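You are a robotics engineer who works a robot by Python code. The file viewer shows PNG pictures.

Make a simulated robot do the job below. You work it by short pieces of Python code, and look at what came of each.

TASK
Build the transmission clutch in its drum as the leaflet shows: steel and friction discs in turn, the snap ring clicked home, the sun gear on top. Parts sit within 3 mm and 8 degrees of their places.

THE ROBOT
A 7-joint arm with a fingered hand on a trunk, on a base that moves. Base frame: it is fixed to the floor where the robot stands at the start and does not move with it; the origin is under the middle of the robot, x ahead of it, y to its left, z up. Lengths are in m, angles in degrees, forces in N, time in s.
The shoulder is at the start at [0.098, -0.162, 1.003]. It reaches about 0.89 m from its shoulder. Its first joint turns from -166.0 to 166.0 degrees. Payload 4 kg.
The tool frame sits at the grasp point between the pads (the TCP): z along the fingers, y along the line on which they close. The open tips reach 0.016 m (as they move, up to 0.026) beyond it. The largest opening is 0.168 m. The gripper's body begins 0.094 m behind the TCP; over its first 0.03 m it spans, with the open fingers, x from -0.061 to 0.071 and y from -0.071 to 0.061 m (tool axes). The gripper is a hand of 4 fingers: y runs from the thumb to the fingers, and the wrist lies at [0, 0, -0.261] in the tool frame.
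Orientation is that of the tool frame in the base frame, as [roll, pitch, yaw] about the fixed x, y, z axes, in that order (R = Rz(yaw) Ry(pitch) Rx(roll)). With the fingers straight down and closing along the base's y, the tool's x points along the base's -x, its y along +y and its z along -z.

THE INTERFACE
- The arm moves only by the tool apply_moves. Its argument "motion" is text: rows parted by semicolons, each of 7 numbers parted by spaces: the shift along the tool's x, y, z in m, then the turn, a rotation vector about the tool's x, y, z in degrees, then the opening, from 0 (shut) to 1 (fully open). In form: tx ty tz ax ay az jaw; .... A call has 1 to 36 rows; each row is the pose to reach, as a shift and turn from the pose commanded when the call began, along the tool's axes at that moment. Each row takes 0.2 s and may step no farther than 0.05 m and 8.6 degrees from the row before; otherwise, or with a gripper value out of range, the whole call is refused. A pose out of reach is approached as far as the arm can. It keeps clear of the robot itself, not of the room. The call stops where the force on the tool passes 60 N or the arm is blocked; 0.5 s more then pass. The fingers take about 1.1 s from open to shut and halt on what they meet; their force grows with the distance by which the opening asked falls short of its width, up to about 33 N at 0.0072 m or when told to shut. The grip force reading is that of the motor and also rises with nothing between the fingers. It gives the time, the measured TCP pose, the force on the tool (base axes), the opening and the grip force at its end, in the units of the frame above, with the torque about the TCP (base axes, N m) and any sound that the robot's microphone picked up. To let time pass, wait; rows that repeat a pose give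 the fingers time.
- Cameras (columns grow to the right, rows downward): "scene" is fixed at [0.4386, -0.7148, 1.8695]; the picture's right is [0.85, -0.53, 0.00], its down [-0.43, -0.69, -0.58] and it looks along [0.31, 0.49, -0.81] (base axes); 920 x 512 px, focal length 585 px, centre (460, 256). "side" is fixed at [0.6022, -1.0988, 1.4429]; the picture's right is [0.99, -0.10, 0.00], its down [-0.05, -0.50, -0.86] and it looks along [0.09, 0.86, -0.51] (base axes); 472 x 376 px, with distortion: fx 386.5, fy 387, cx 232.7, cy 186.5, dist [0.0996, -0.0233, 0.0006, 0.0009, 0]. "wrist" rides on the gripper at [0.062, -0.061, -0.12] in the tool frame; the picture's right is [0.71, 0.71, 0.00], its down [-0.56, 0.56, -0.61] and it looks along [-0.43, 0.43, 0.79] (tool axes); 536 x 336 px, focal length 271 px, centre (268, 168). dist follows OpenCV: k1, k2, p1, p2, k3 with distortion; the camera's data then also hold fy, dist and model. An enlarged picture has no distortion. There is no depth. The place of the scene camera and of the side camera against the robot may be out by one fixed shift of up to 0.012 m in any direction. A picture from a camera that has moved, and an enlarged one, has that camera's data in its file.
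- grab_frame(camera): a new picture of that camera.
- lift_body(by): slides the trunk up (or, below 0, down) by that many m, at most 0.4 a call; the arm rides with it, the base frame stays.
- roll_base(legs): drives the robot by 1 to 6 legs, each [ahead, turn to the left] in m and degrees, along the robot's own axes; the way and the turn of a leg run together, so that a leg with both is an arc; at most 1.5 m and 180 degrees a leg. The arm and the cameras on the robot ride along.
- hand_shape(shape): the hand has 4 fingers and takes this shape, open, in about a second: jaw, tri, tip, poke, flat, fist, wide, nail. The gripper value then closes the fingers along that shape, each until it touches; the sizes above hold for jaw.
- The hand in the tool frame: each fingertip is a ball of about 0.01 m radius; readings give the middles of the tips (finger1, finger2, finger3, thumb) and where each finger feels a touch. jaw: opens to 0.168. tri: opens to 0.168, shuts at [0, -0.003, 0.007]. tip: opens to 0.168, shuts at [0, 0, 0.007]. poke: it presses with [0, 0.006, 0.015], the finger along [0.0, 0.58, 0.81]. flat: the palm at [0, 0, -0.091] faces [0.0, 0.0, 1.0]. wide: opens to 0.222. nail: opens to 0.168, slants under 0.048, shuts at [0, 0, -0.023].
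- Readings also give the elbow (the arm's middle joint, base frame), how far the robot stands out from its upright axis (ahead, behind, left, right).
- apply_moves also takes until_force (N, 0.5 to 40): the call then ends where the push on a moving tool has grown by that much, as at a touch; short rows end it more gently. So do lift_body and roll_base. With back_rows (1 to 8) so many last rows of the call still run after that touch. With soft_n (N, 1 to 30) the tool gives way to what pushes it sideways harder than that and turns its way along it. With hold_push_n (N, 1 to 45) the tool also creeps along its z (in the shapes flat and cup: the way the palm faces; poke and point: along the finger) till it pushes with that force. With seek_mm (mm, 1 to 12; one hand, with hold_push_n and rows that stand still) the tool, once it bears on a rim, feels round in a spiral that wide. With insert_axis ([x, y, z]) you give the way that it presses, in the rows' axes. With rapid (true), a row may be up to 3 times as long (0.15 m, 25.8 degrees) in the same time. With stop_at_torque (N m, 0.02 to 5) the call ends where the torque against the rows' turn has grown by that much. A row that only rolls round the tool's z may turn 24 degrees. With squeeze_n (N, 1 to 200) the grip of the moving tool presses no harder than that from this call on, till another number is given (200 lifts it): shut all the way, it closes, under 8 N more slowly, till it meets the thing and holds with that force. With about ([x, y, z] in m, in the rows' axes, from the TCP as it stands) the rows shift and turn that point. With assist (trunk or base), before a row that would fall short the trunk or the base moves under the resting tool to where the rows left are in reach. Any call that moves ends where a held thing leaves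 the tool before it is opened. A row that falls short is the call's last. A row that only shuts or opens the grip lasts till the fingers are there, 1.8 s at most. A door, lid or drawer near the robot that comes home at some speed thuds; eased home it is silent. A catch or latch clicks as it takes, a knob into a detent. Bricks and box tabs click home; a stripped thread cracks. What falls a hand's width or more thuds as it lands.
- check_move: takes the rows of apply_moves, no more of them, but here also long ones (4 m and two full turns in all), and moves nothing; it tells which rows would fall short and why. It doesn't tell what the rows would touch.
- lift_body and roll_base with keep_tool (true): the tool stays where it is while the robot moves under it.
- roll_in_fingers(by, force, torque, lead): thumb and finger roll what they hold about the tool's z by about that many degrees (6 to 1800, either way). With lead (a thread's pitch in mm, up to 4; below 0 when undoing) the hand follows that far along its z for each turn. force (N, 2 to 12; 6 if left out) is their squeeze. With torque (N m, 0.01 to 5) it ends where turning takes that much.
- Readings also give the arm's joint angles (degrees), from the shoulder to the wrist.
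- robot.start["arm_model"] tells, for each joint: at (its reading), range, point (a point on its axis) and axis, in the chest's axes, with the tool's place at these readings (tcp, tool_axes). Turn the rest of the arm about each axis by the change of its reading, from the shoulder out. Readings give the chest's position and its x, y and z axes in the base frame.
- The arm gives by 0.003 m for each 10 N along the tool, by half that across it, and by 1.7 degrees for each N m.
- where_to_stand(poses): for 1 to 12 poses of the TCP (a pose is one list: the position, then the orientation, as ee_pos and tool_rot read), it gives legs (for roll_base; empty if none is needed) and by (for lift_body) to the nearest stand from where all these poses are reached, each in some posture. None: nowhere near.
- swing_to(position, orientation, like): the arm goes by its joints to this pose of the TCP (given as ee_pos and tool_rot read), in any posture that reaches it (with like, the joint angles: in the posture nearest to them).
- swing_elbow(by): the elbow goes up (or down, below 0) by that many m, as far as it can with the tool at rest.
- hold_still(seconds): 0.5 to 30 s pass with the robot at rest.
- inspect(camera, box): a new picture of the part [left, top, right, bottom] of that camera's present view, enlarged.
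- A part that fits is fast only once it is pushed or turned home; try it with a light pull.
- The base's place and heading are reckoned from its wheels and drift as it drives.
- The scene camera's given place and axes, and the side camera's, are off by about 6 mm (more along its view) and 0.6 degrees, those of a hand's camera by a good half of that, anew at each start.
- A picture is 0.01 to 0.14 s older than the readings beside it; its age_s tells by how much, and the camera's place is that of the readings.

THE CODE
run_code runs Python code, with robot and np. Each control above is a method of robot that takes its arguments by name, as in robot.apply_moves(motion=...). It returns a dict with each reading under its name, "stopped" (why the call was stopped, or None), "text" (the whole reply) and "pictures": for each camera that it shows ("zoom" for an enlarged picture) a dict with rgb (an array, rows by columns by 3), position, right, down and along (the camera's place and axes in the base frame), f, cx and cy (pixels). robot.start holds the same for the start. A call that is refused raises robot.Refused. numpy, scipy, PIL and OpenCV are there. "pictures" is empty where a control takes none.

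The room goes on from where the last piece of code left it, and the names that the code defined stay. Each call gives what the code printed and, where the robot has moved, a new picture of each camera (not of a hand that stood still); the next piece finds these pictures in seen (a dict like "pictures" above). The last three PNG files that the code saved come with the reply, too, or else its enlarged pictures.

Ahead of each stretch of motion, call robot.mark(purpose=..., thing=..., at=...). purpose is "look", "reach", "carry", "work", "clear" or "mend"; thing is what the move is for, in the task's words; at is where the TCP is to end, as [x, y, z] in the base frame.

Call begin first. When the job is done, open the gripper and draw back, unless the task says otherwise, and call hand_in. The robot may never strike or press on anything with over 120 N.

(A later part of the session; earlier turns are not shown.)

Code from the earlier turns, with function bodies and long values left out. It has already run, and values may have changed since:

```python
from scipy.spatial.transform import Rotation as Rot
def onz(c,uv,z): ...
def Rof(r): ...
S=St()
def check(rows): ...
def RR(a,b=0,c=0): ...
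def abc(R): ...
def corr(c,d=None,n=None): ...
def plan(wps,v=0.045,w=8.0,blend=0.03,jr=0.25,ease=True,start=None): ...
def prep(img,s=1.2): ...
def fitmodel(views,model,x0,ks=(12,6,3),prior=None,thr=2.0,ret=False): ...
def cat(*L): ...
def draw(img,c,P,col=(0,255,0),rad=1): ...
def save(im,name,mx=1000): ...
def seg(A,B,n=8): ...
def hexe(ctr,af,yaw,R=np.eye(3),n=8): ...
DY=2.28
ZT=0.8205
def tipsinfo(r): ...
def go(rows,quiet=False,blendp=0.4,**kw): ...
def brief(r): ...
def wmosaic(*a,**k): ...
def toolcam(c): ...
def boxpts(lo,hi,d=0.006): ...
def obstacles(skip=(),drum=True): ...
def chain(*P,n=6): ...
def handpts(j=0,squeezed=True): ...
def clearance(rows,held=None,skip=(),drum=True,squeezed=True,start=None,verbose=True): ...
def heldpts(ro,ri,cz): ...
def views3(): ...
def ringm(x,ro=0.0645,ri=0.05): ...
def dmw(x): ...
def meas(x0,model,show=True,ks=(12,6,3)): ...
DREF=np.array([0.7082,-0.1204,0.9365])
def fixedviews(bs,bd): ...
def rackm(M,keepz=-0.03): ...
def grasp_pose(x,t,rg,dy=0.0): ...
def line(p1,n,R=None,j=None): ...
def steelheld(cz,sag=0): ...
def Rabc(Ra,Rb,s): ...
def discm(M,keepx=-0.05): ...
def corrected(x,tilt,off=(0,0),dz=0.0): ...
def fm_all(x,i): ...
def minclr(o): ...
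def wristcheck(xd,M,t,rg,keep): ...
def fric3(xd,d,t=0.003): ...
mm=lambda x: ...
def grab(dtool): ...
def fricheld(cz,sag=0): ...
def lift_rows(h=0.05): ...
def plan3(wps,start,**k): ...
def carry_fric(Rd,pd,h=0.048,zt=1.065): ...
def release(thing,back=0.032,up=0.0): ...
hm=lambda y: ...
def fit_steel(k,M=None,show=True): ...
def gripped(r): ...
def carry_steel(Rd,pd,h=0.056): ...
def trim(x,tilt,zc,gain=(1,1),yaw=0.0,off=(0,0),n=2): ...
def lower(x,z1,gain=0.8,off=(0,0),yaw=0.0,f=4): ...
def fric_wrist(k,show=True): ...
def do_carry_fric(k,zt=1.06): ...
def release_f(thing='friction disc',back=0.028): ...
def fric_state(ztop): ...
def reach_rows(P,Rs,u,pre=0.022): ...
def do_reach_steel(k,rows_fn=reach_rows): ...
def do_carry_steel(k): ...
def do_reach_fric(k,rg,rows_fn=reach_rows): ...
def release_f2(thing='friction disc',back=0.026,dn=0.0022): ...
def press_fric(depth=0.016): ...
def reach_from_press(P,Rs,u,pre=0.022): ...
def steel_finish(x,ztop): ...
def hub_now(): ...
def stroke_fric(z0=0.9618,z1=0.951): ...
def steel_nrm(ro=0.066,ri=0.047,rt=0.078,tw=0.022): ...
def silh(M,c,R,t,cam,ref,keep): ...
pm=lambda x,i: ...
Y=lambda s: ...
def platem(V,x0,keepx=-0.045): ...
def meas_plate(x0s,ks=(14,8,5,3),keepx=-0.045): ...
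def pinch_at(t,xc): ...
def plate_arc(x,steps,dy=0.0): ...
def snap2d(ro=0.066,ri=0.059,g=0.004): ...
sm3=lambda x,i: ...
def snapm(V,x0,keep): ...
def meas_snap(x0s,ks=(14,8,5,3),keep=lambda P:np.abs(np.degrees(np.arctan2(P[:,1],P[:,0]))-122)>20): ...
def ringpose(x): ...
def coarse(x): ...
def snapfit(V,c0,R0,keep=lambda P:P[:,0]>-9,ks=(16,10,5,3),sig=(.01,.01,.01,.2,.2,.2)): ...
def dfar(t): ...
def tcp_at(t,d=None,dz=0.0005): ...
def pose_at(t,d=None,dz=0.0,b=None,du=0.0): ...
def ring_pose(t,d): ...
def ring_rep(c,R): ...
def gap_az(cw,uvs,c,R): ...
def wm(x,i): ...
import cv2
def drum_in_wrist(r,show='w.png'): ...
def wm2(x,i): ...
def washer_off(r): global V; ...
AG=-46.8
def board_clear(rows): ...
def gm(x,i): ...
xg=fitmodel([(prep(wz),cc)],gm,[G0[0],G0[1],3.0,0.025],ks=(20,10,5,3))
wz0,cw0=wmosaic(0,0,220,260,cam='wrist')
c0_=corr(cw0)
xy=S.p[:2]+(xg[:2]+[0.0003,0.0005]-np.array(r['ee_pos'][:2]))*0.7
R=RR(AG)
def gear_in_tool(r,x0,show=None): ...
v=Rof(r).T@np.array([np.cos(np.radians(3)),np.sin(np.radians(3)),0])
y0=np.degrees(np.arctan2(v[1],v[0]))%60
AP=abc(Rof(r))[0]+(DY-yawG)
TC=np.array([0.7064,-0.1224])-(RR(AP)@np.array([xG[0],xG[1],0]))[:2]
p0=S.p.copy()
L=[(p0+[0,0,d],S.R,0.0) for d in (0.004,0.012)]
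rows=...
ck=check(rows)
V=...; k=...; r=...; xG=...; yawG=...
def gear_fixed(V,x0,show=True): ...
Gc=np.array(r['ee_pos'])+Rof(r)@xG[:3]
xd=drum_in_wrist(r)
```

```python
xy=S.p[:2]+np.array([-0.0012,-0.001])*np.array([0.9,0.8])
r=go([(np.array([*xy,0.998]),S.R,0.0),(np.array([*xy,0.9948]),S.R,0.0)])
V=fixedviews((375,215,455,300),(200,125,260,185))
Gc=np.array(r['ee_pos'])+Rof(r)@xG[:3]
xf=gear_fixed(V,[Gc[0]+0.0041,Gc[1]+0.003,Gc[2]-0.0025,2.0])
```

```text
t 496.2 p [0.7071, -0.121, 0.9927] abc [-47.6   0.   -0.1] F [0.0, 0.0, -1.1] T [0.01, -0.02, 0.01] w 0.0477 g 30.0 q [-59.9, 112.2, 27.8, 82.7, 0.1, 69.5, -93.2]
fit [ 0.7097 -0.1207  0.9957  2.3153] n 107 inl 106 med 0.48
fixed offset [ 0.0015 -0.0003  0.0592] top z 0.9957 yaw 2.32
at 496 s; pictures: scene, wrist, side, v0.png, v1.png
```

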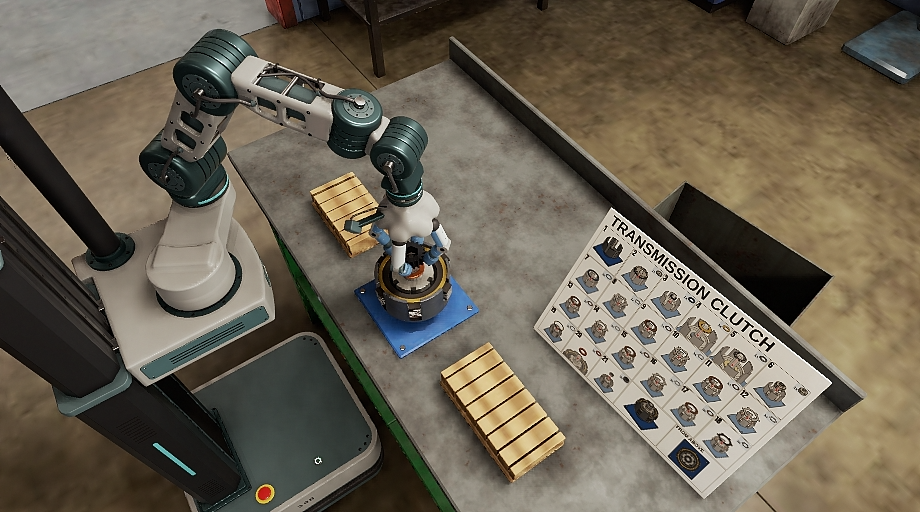

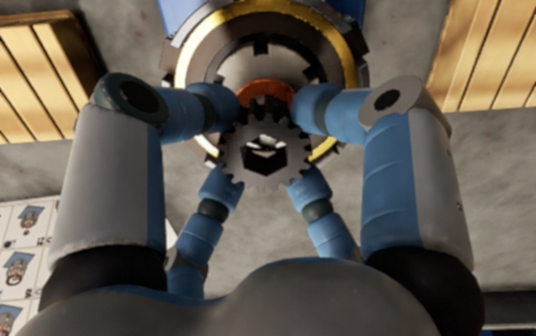

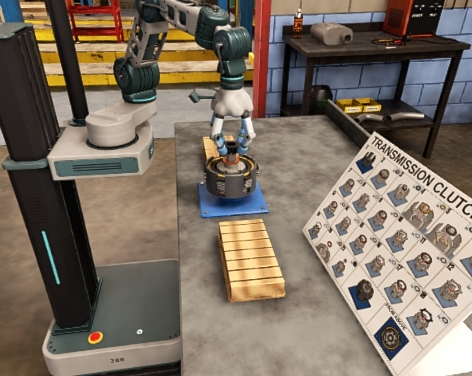

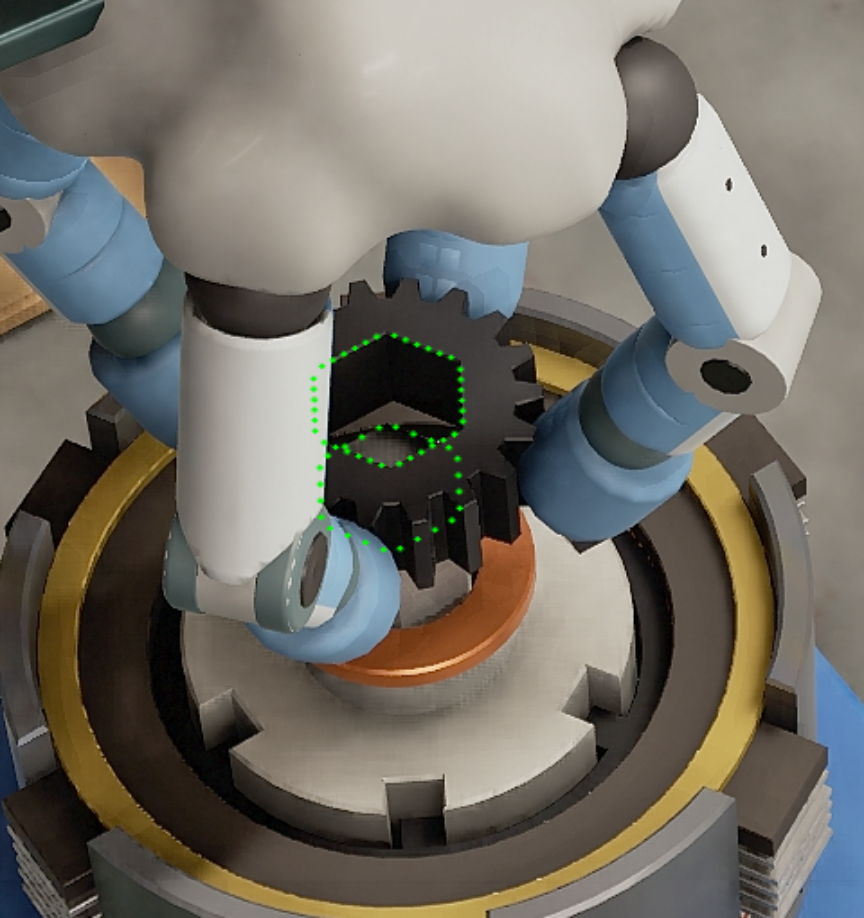

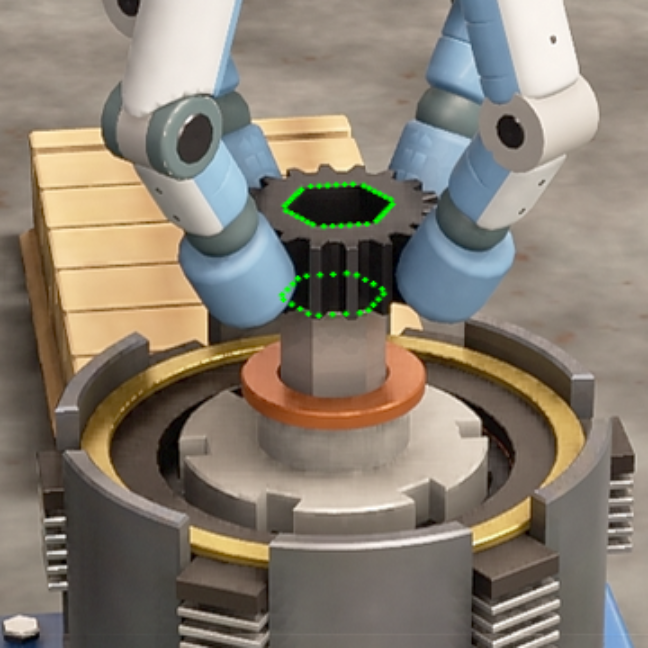

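```python
xy=S.p[:2]+[-0.0013,0.0]
zs=[S.p[2]-0.0015,S.p[2]-0.004,0.987,0.983,0.979,0.975,0.971,0.968,0.965,0.962]
r=go([(np.array([*xy,z]),S.R,0.0) for z in zs],until_force=7); tipsinfo(r); print(r['stopped'])
V=fixedviews((375,215,455,300),(200,125,260,185))
Gc=np.array(r['ee_pos'])+Rof(r)@xG[:3]
xf=gear_fixed(V,[DREF[0],DREF[1],Gc[2]-0.002,2.0])
```

```text
t 498.9 p [0.7054, -0.1205, 0.9652] abc [-47.5  -0.1   0.1] F [2.0, 1.8, -0.5] T [0.09, -0.02, 0.01] w 0.0481 g 29.9 q [-60.5, 112.9, 29.7, 85.4, -0.2, 64.9, -93.2]
  extra {'stopped in row 10': "the force on the tool changed by as much as was asked; the commanded pose now lies on the row's line, as far along as the tool got"}
  tips [[0.0322, 0.0005, 0.0062], [0.0002, 0.0295, 0.0056], [-0.0322, 0.0006, 0.0061], [-0.0004, -0.0327, 0.0058]] touch [[0.0261, -0.0009, 0.0061], [-0.0002, 0.0233, 0.0055], [-0.0264, -0.0017, 0.0061], [0.0001, -0.0267, 0.0062]]
stopped in row 10: the force on the tool changed by as much as was asked; the commanded pose now lies on the row's line, as far along as the tool got
fit [ 0.7083 -0.1198  0.9706  3.1424] n 100 inl 81 med 0.46
fixed offset [0.0001 0.0006 0.0341] top z 0.9706 yaw 3.14
at 499 s; pictures: scene, wrist, side, v0.png, v1.png
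```

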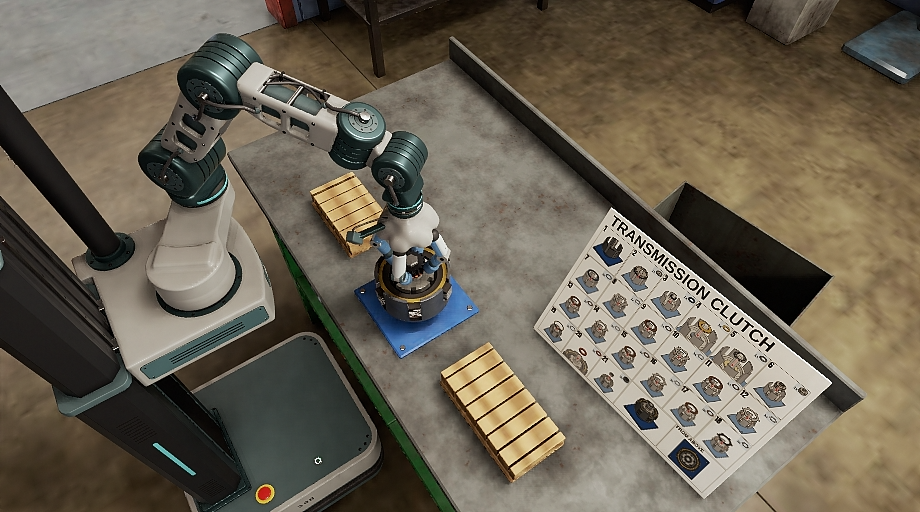

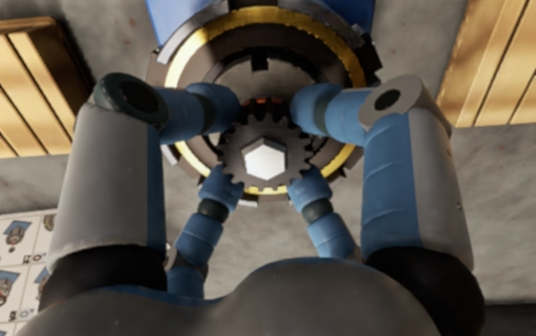

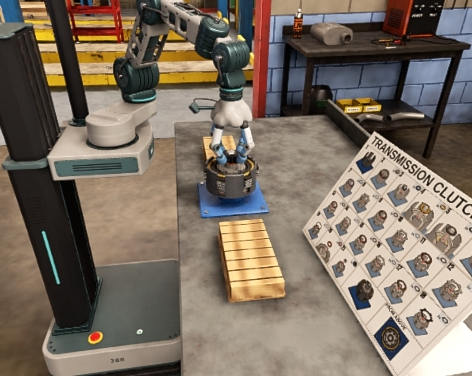

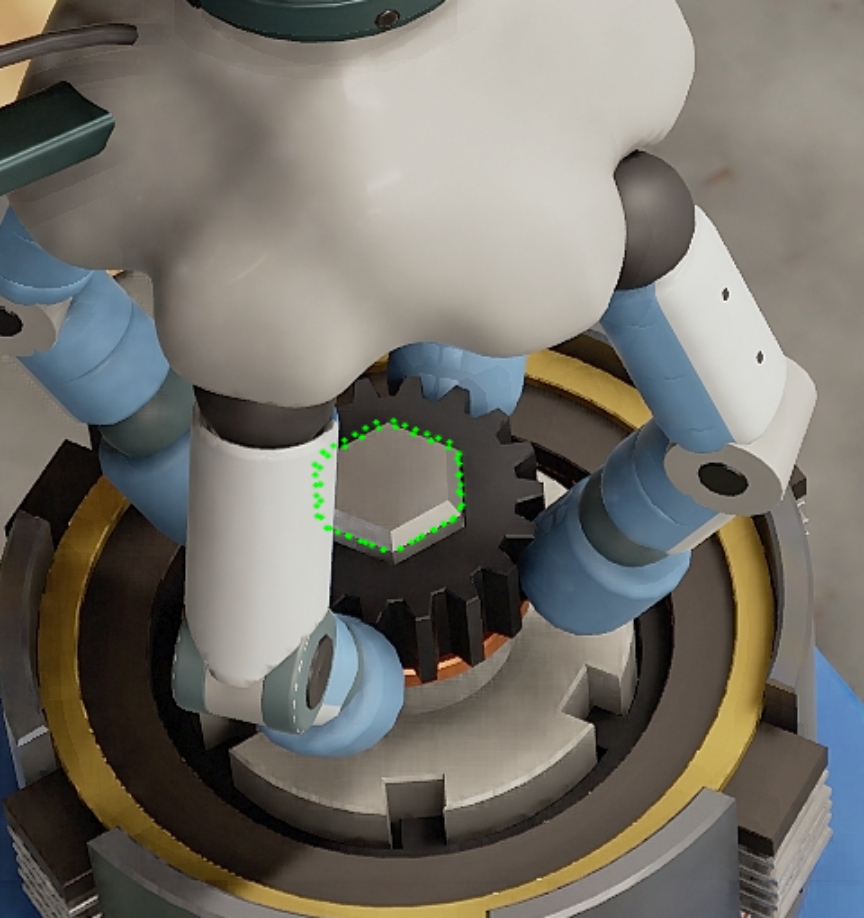

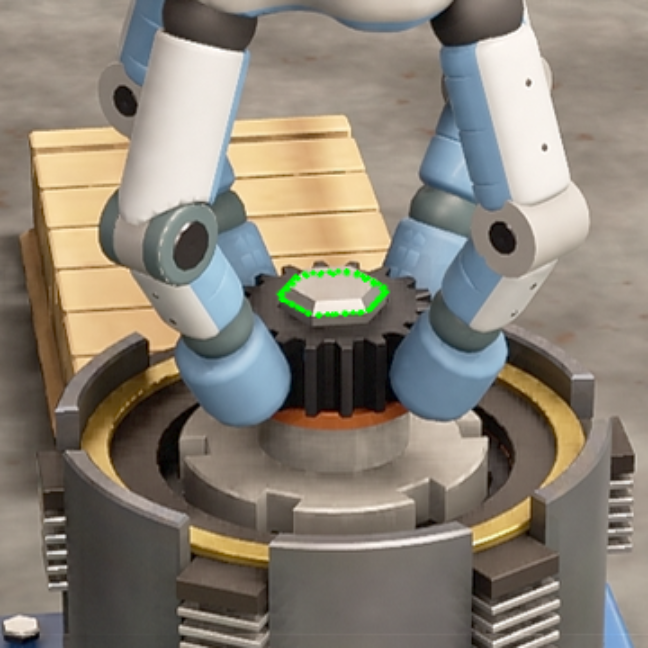

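```python
p0=S.p.copy()
rel=[(p0,S.R,0.36),(p0,S.R,0.45),(p0+[0,0,0.006],S.R,0.5)]
rows=rel+plan([[p0[0],p0[1],1.03,AP,0,0,0.7],[0.735,-0.02,1.075,AP,0,0,1.0],[0.75,0.03,1.08,AP,0,0,1.0]],start=np.r_[rel[-1][0],abc(S.R),0.5],blend=0.035)
ck=check(rows); print(ck)
for p,R,j in rows: print(p.round(3),round(j,2))
if ck.startswith('every'):
    robot.mark(purpose='clear',thing='sun gear',at=[0.75,0.03,1.08])
    r=go(rows,squeeze_n=200); tipsinfo(r)
    V=fixedviews((360,210,470,335),(190,130,275,215))
    G=[(prep(np.clip((a/255.)**0.6*255,0,255).astype(np.uint8)),b) for a,b in V]
    def gm2(x,i):
        L=[]
        for k in range(18):
            a=np.radians(x[3]+10+20*k); u=np.array([np.cos(a),np.sin(a),0]); t=np.array([-u[1],u[0],0])
            L.append(seg(x[:3]+0.0262*u-0.0007*t,x[:3]+0.0262*u+0.0007*t,2))
            for s in (-1,1): L.append(seg(x[:3]+0.0256*u+s*0.0015*t,x[:3]+0.0228*u+s*0.0024*t,2))
        return cat(*L)
    xg=fitmodel(G,gm2,[DREF[0],DREF[1],0.9672,2.3],ks=(4,3,2),thr=1.0); print(xg[:3]-DREF,xg[2:])
    for k,(im,cam) in enumerate(V): save(cv2.resize(np.array(im),None,fx=1.4,fy=1.4,interpolation=cv2.INTER_CUBIC),f'v{k}.png')
    lz,cl=wmosaic(615,385,720,490,cam='scene'); save(cv2.resize(lz,None,fx=1.5,fy=1.5,interpolation=cv2.INTER_CUBIC),'w.png')
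```

```text
every row is in reach
fingertips at the last pose, as now bent (base frame): [[0.728, 0.054, 1.074], [0.772, 0.051, 1.075], [0.771, 0.007, 1.075], [0.725, 0.008, 1.075]]
[ 0.705 -0.121  0.965] 0.36
[ 0.705 -0.121  0.965] 0.45
[ 0.705 -0.121  0.971] 0.5
[ 0.705 -0.121  0.993] 0.57
[ 0.709 -0.108  1.033] 0.73
[ 0.72  -0.071  1.052] 0.85
[ 0.732 -0.032  1.069] 0.96
[0.744 0.009 1.078] 1.0
[0.75 0.03 1.08] 1.0
t 502.1 p [0.7493, 0.0296, 1.0791] abc [-47.6  -0.2  -0.1] F [0.2, 0.0, 1.1] T [0.01, 0.0, 0.02] w 0.1667 g 0.0 q [-66.8, 98.2, 14.2, 85.2, 1.1, 80.6, -73.2]
  tips [[0.0934, 0.0003, 0.0057], [0.0002, 0.0928, 0.0068], [-0.0924, -0.0001, 0.0069], [-0.0002, -0.0928, 0.0064]] touch None
fit [ 0.7083 -0.1207  0.9676  2.1895] n 211 inl 209 med 0.47
[ 0.0001 -0.0003  0.0311] [0.9676 2.1895]
at 502 s; pictures: scene, wrist, side, v0.png, v1.png, w.png
```

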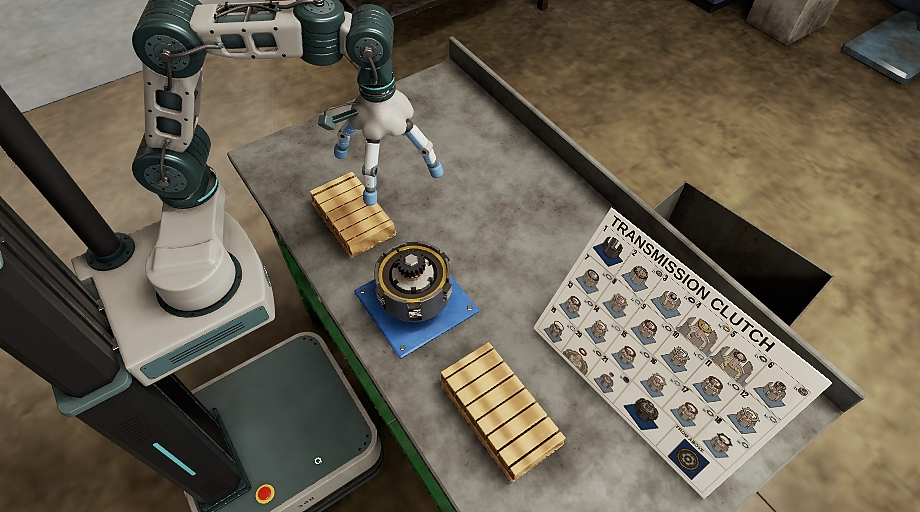

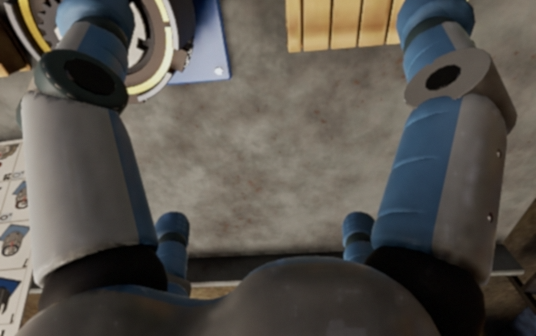

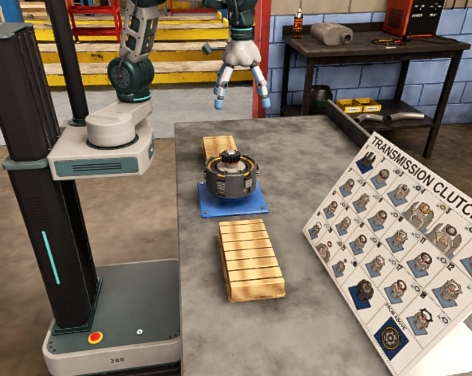

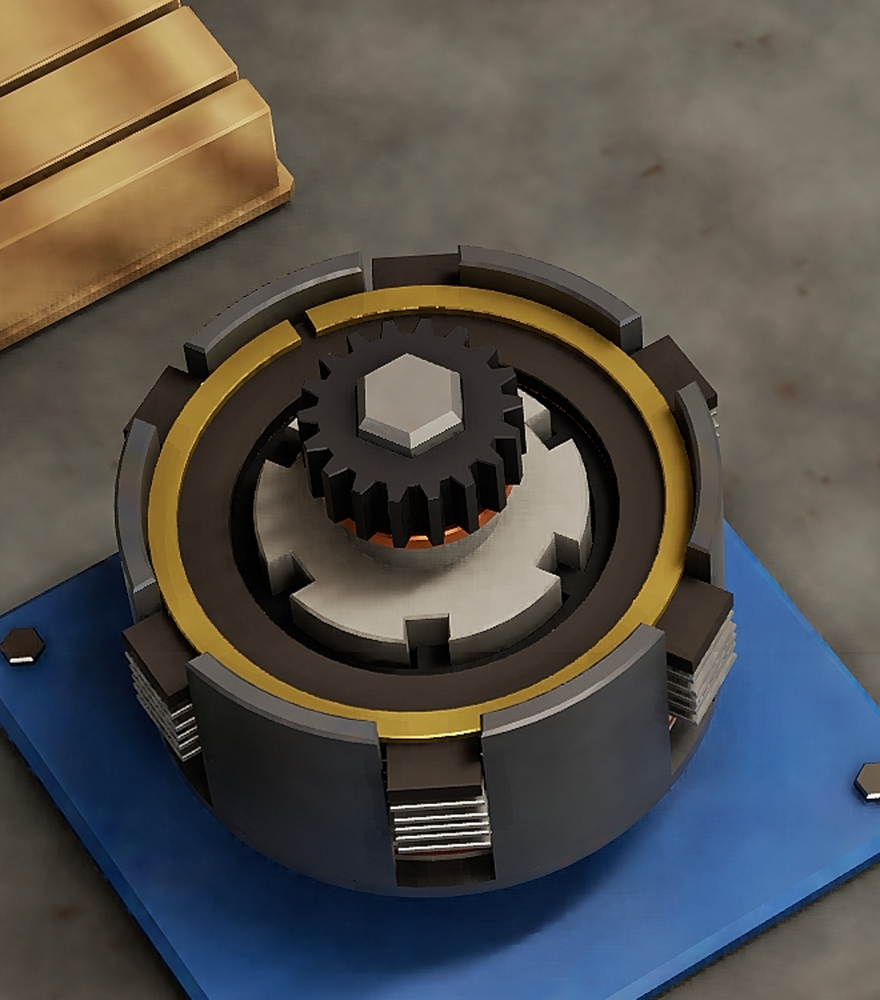

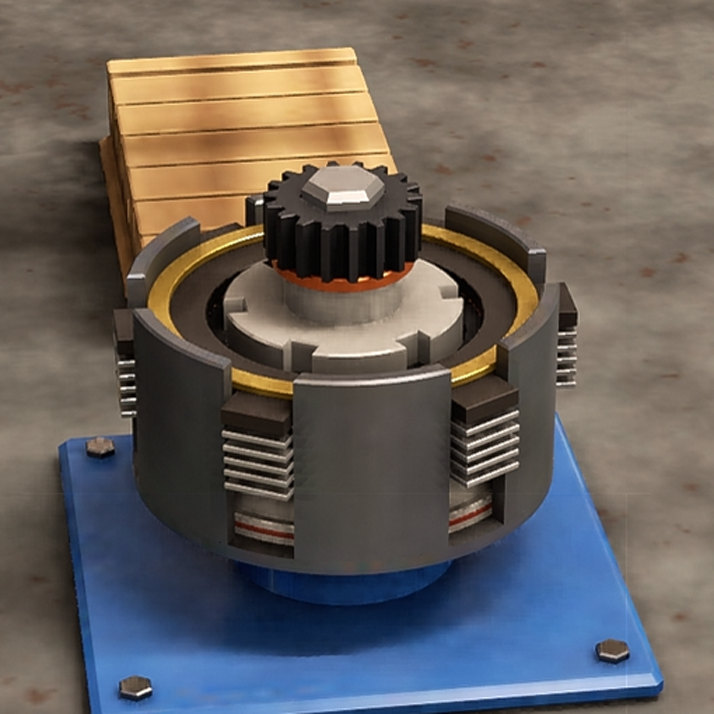

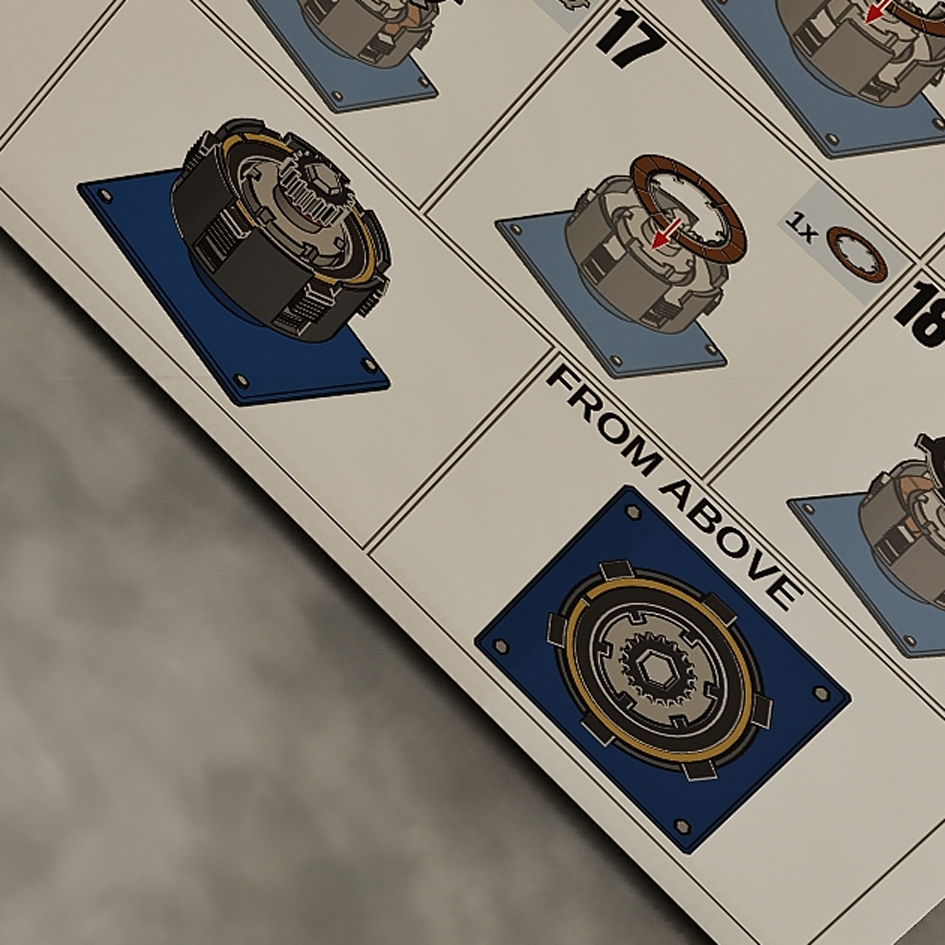

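Request:
hand_in()

```text
Handed in.
```

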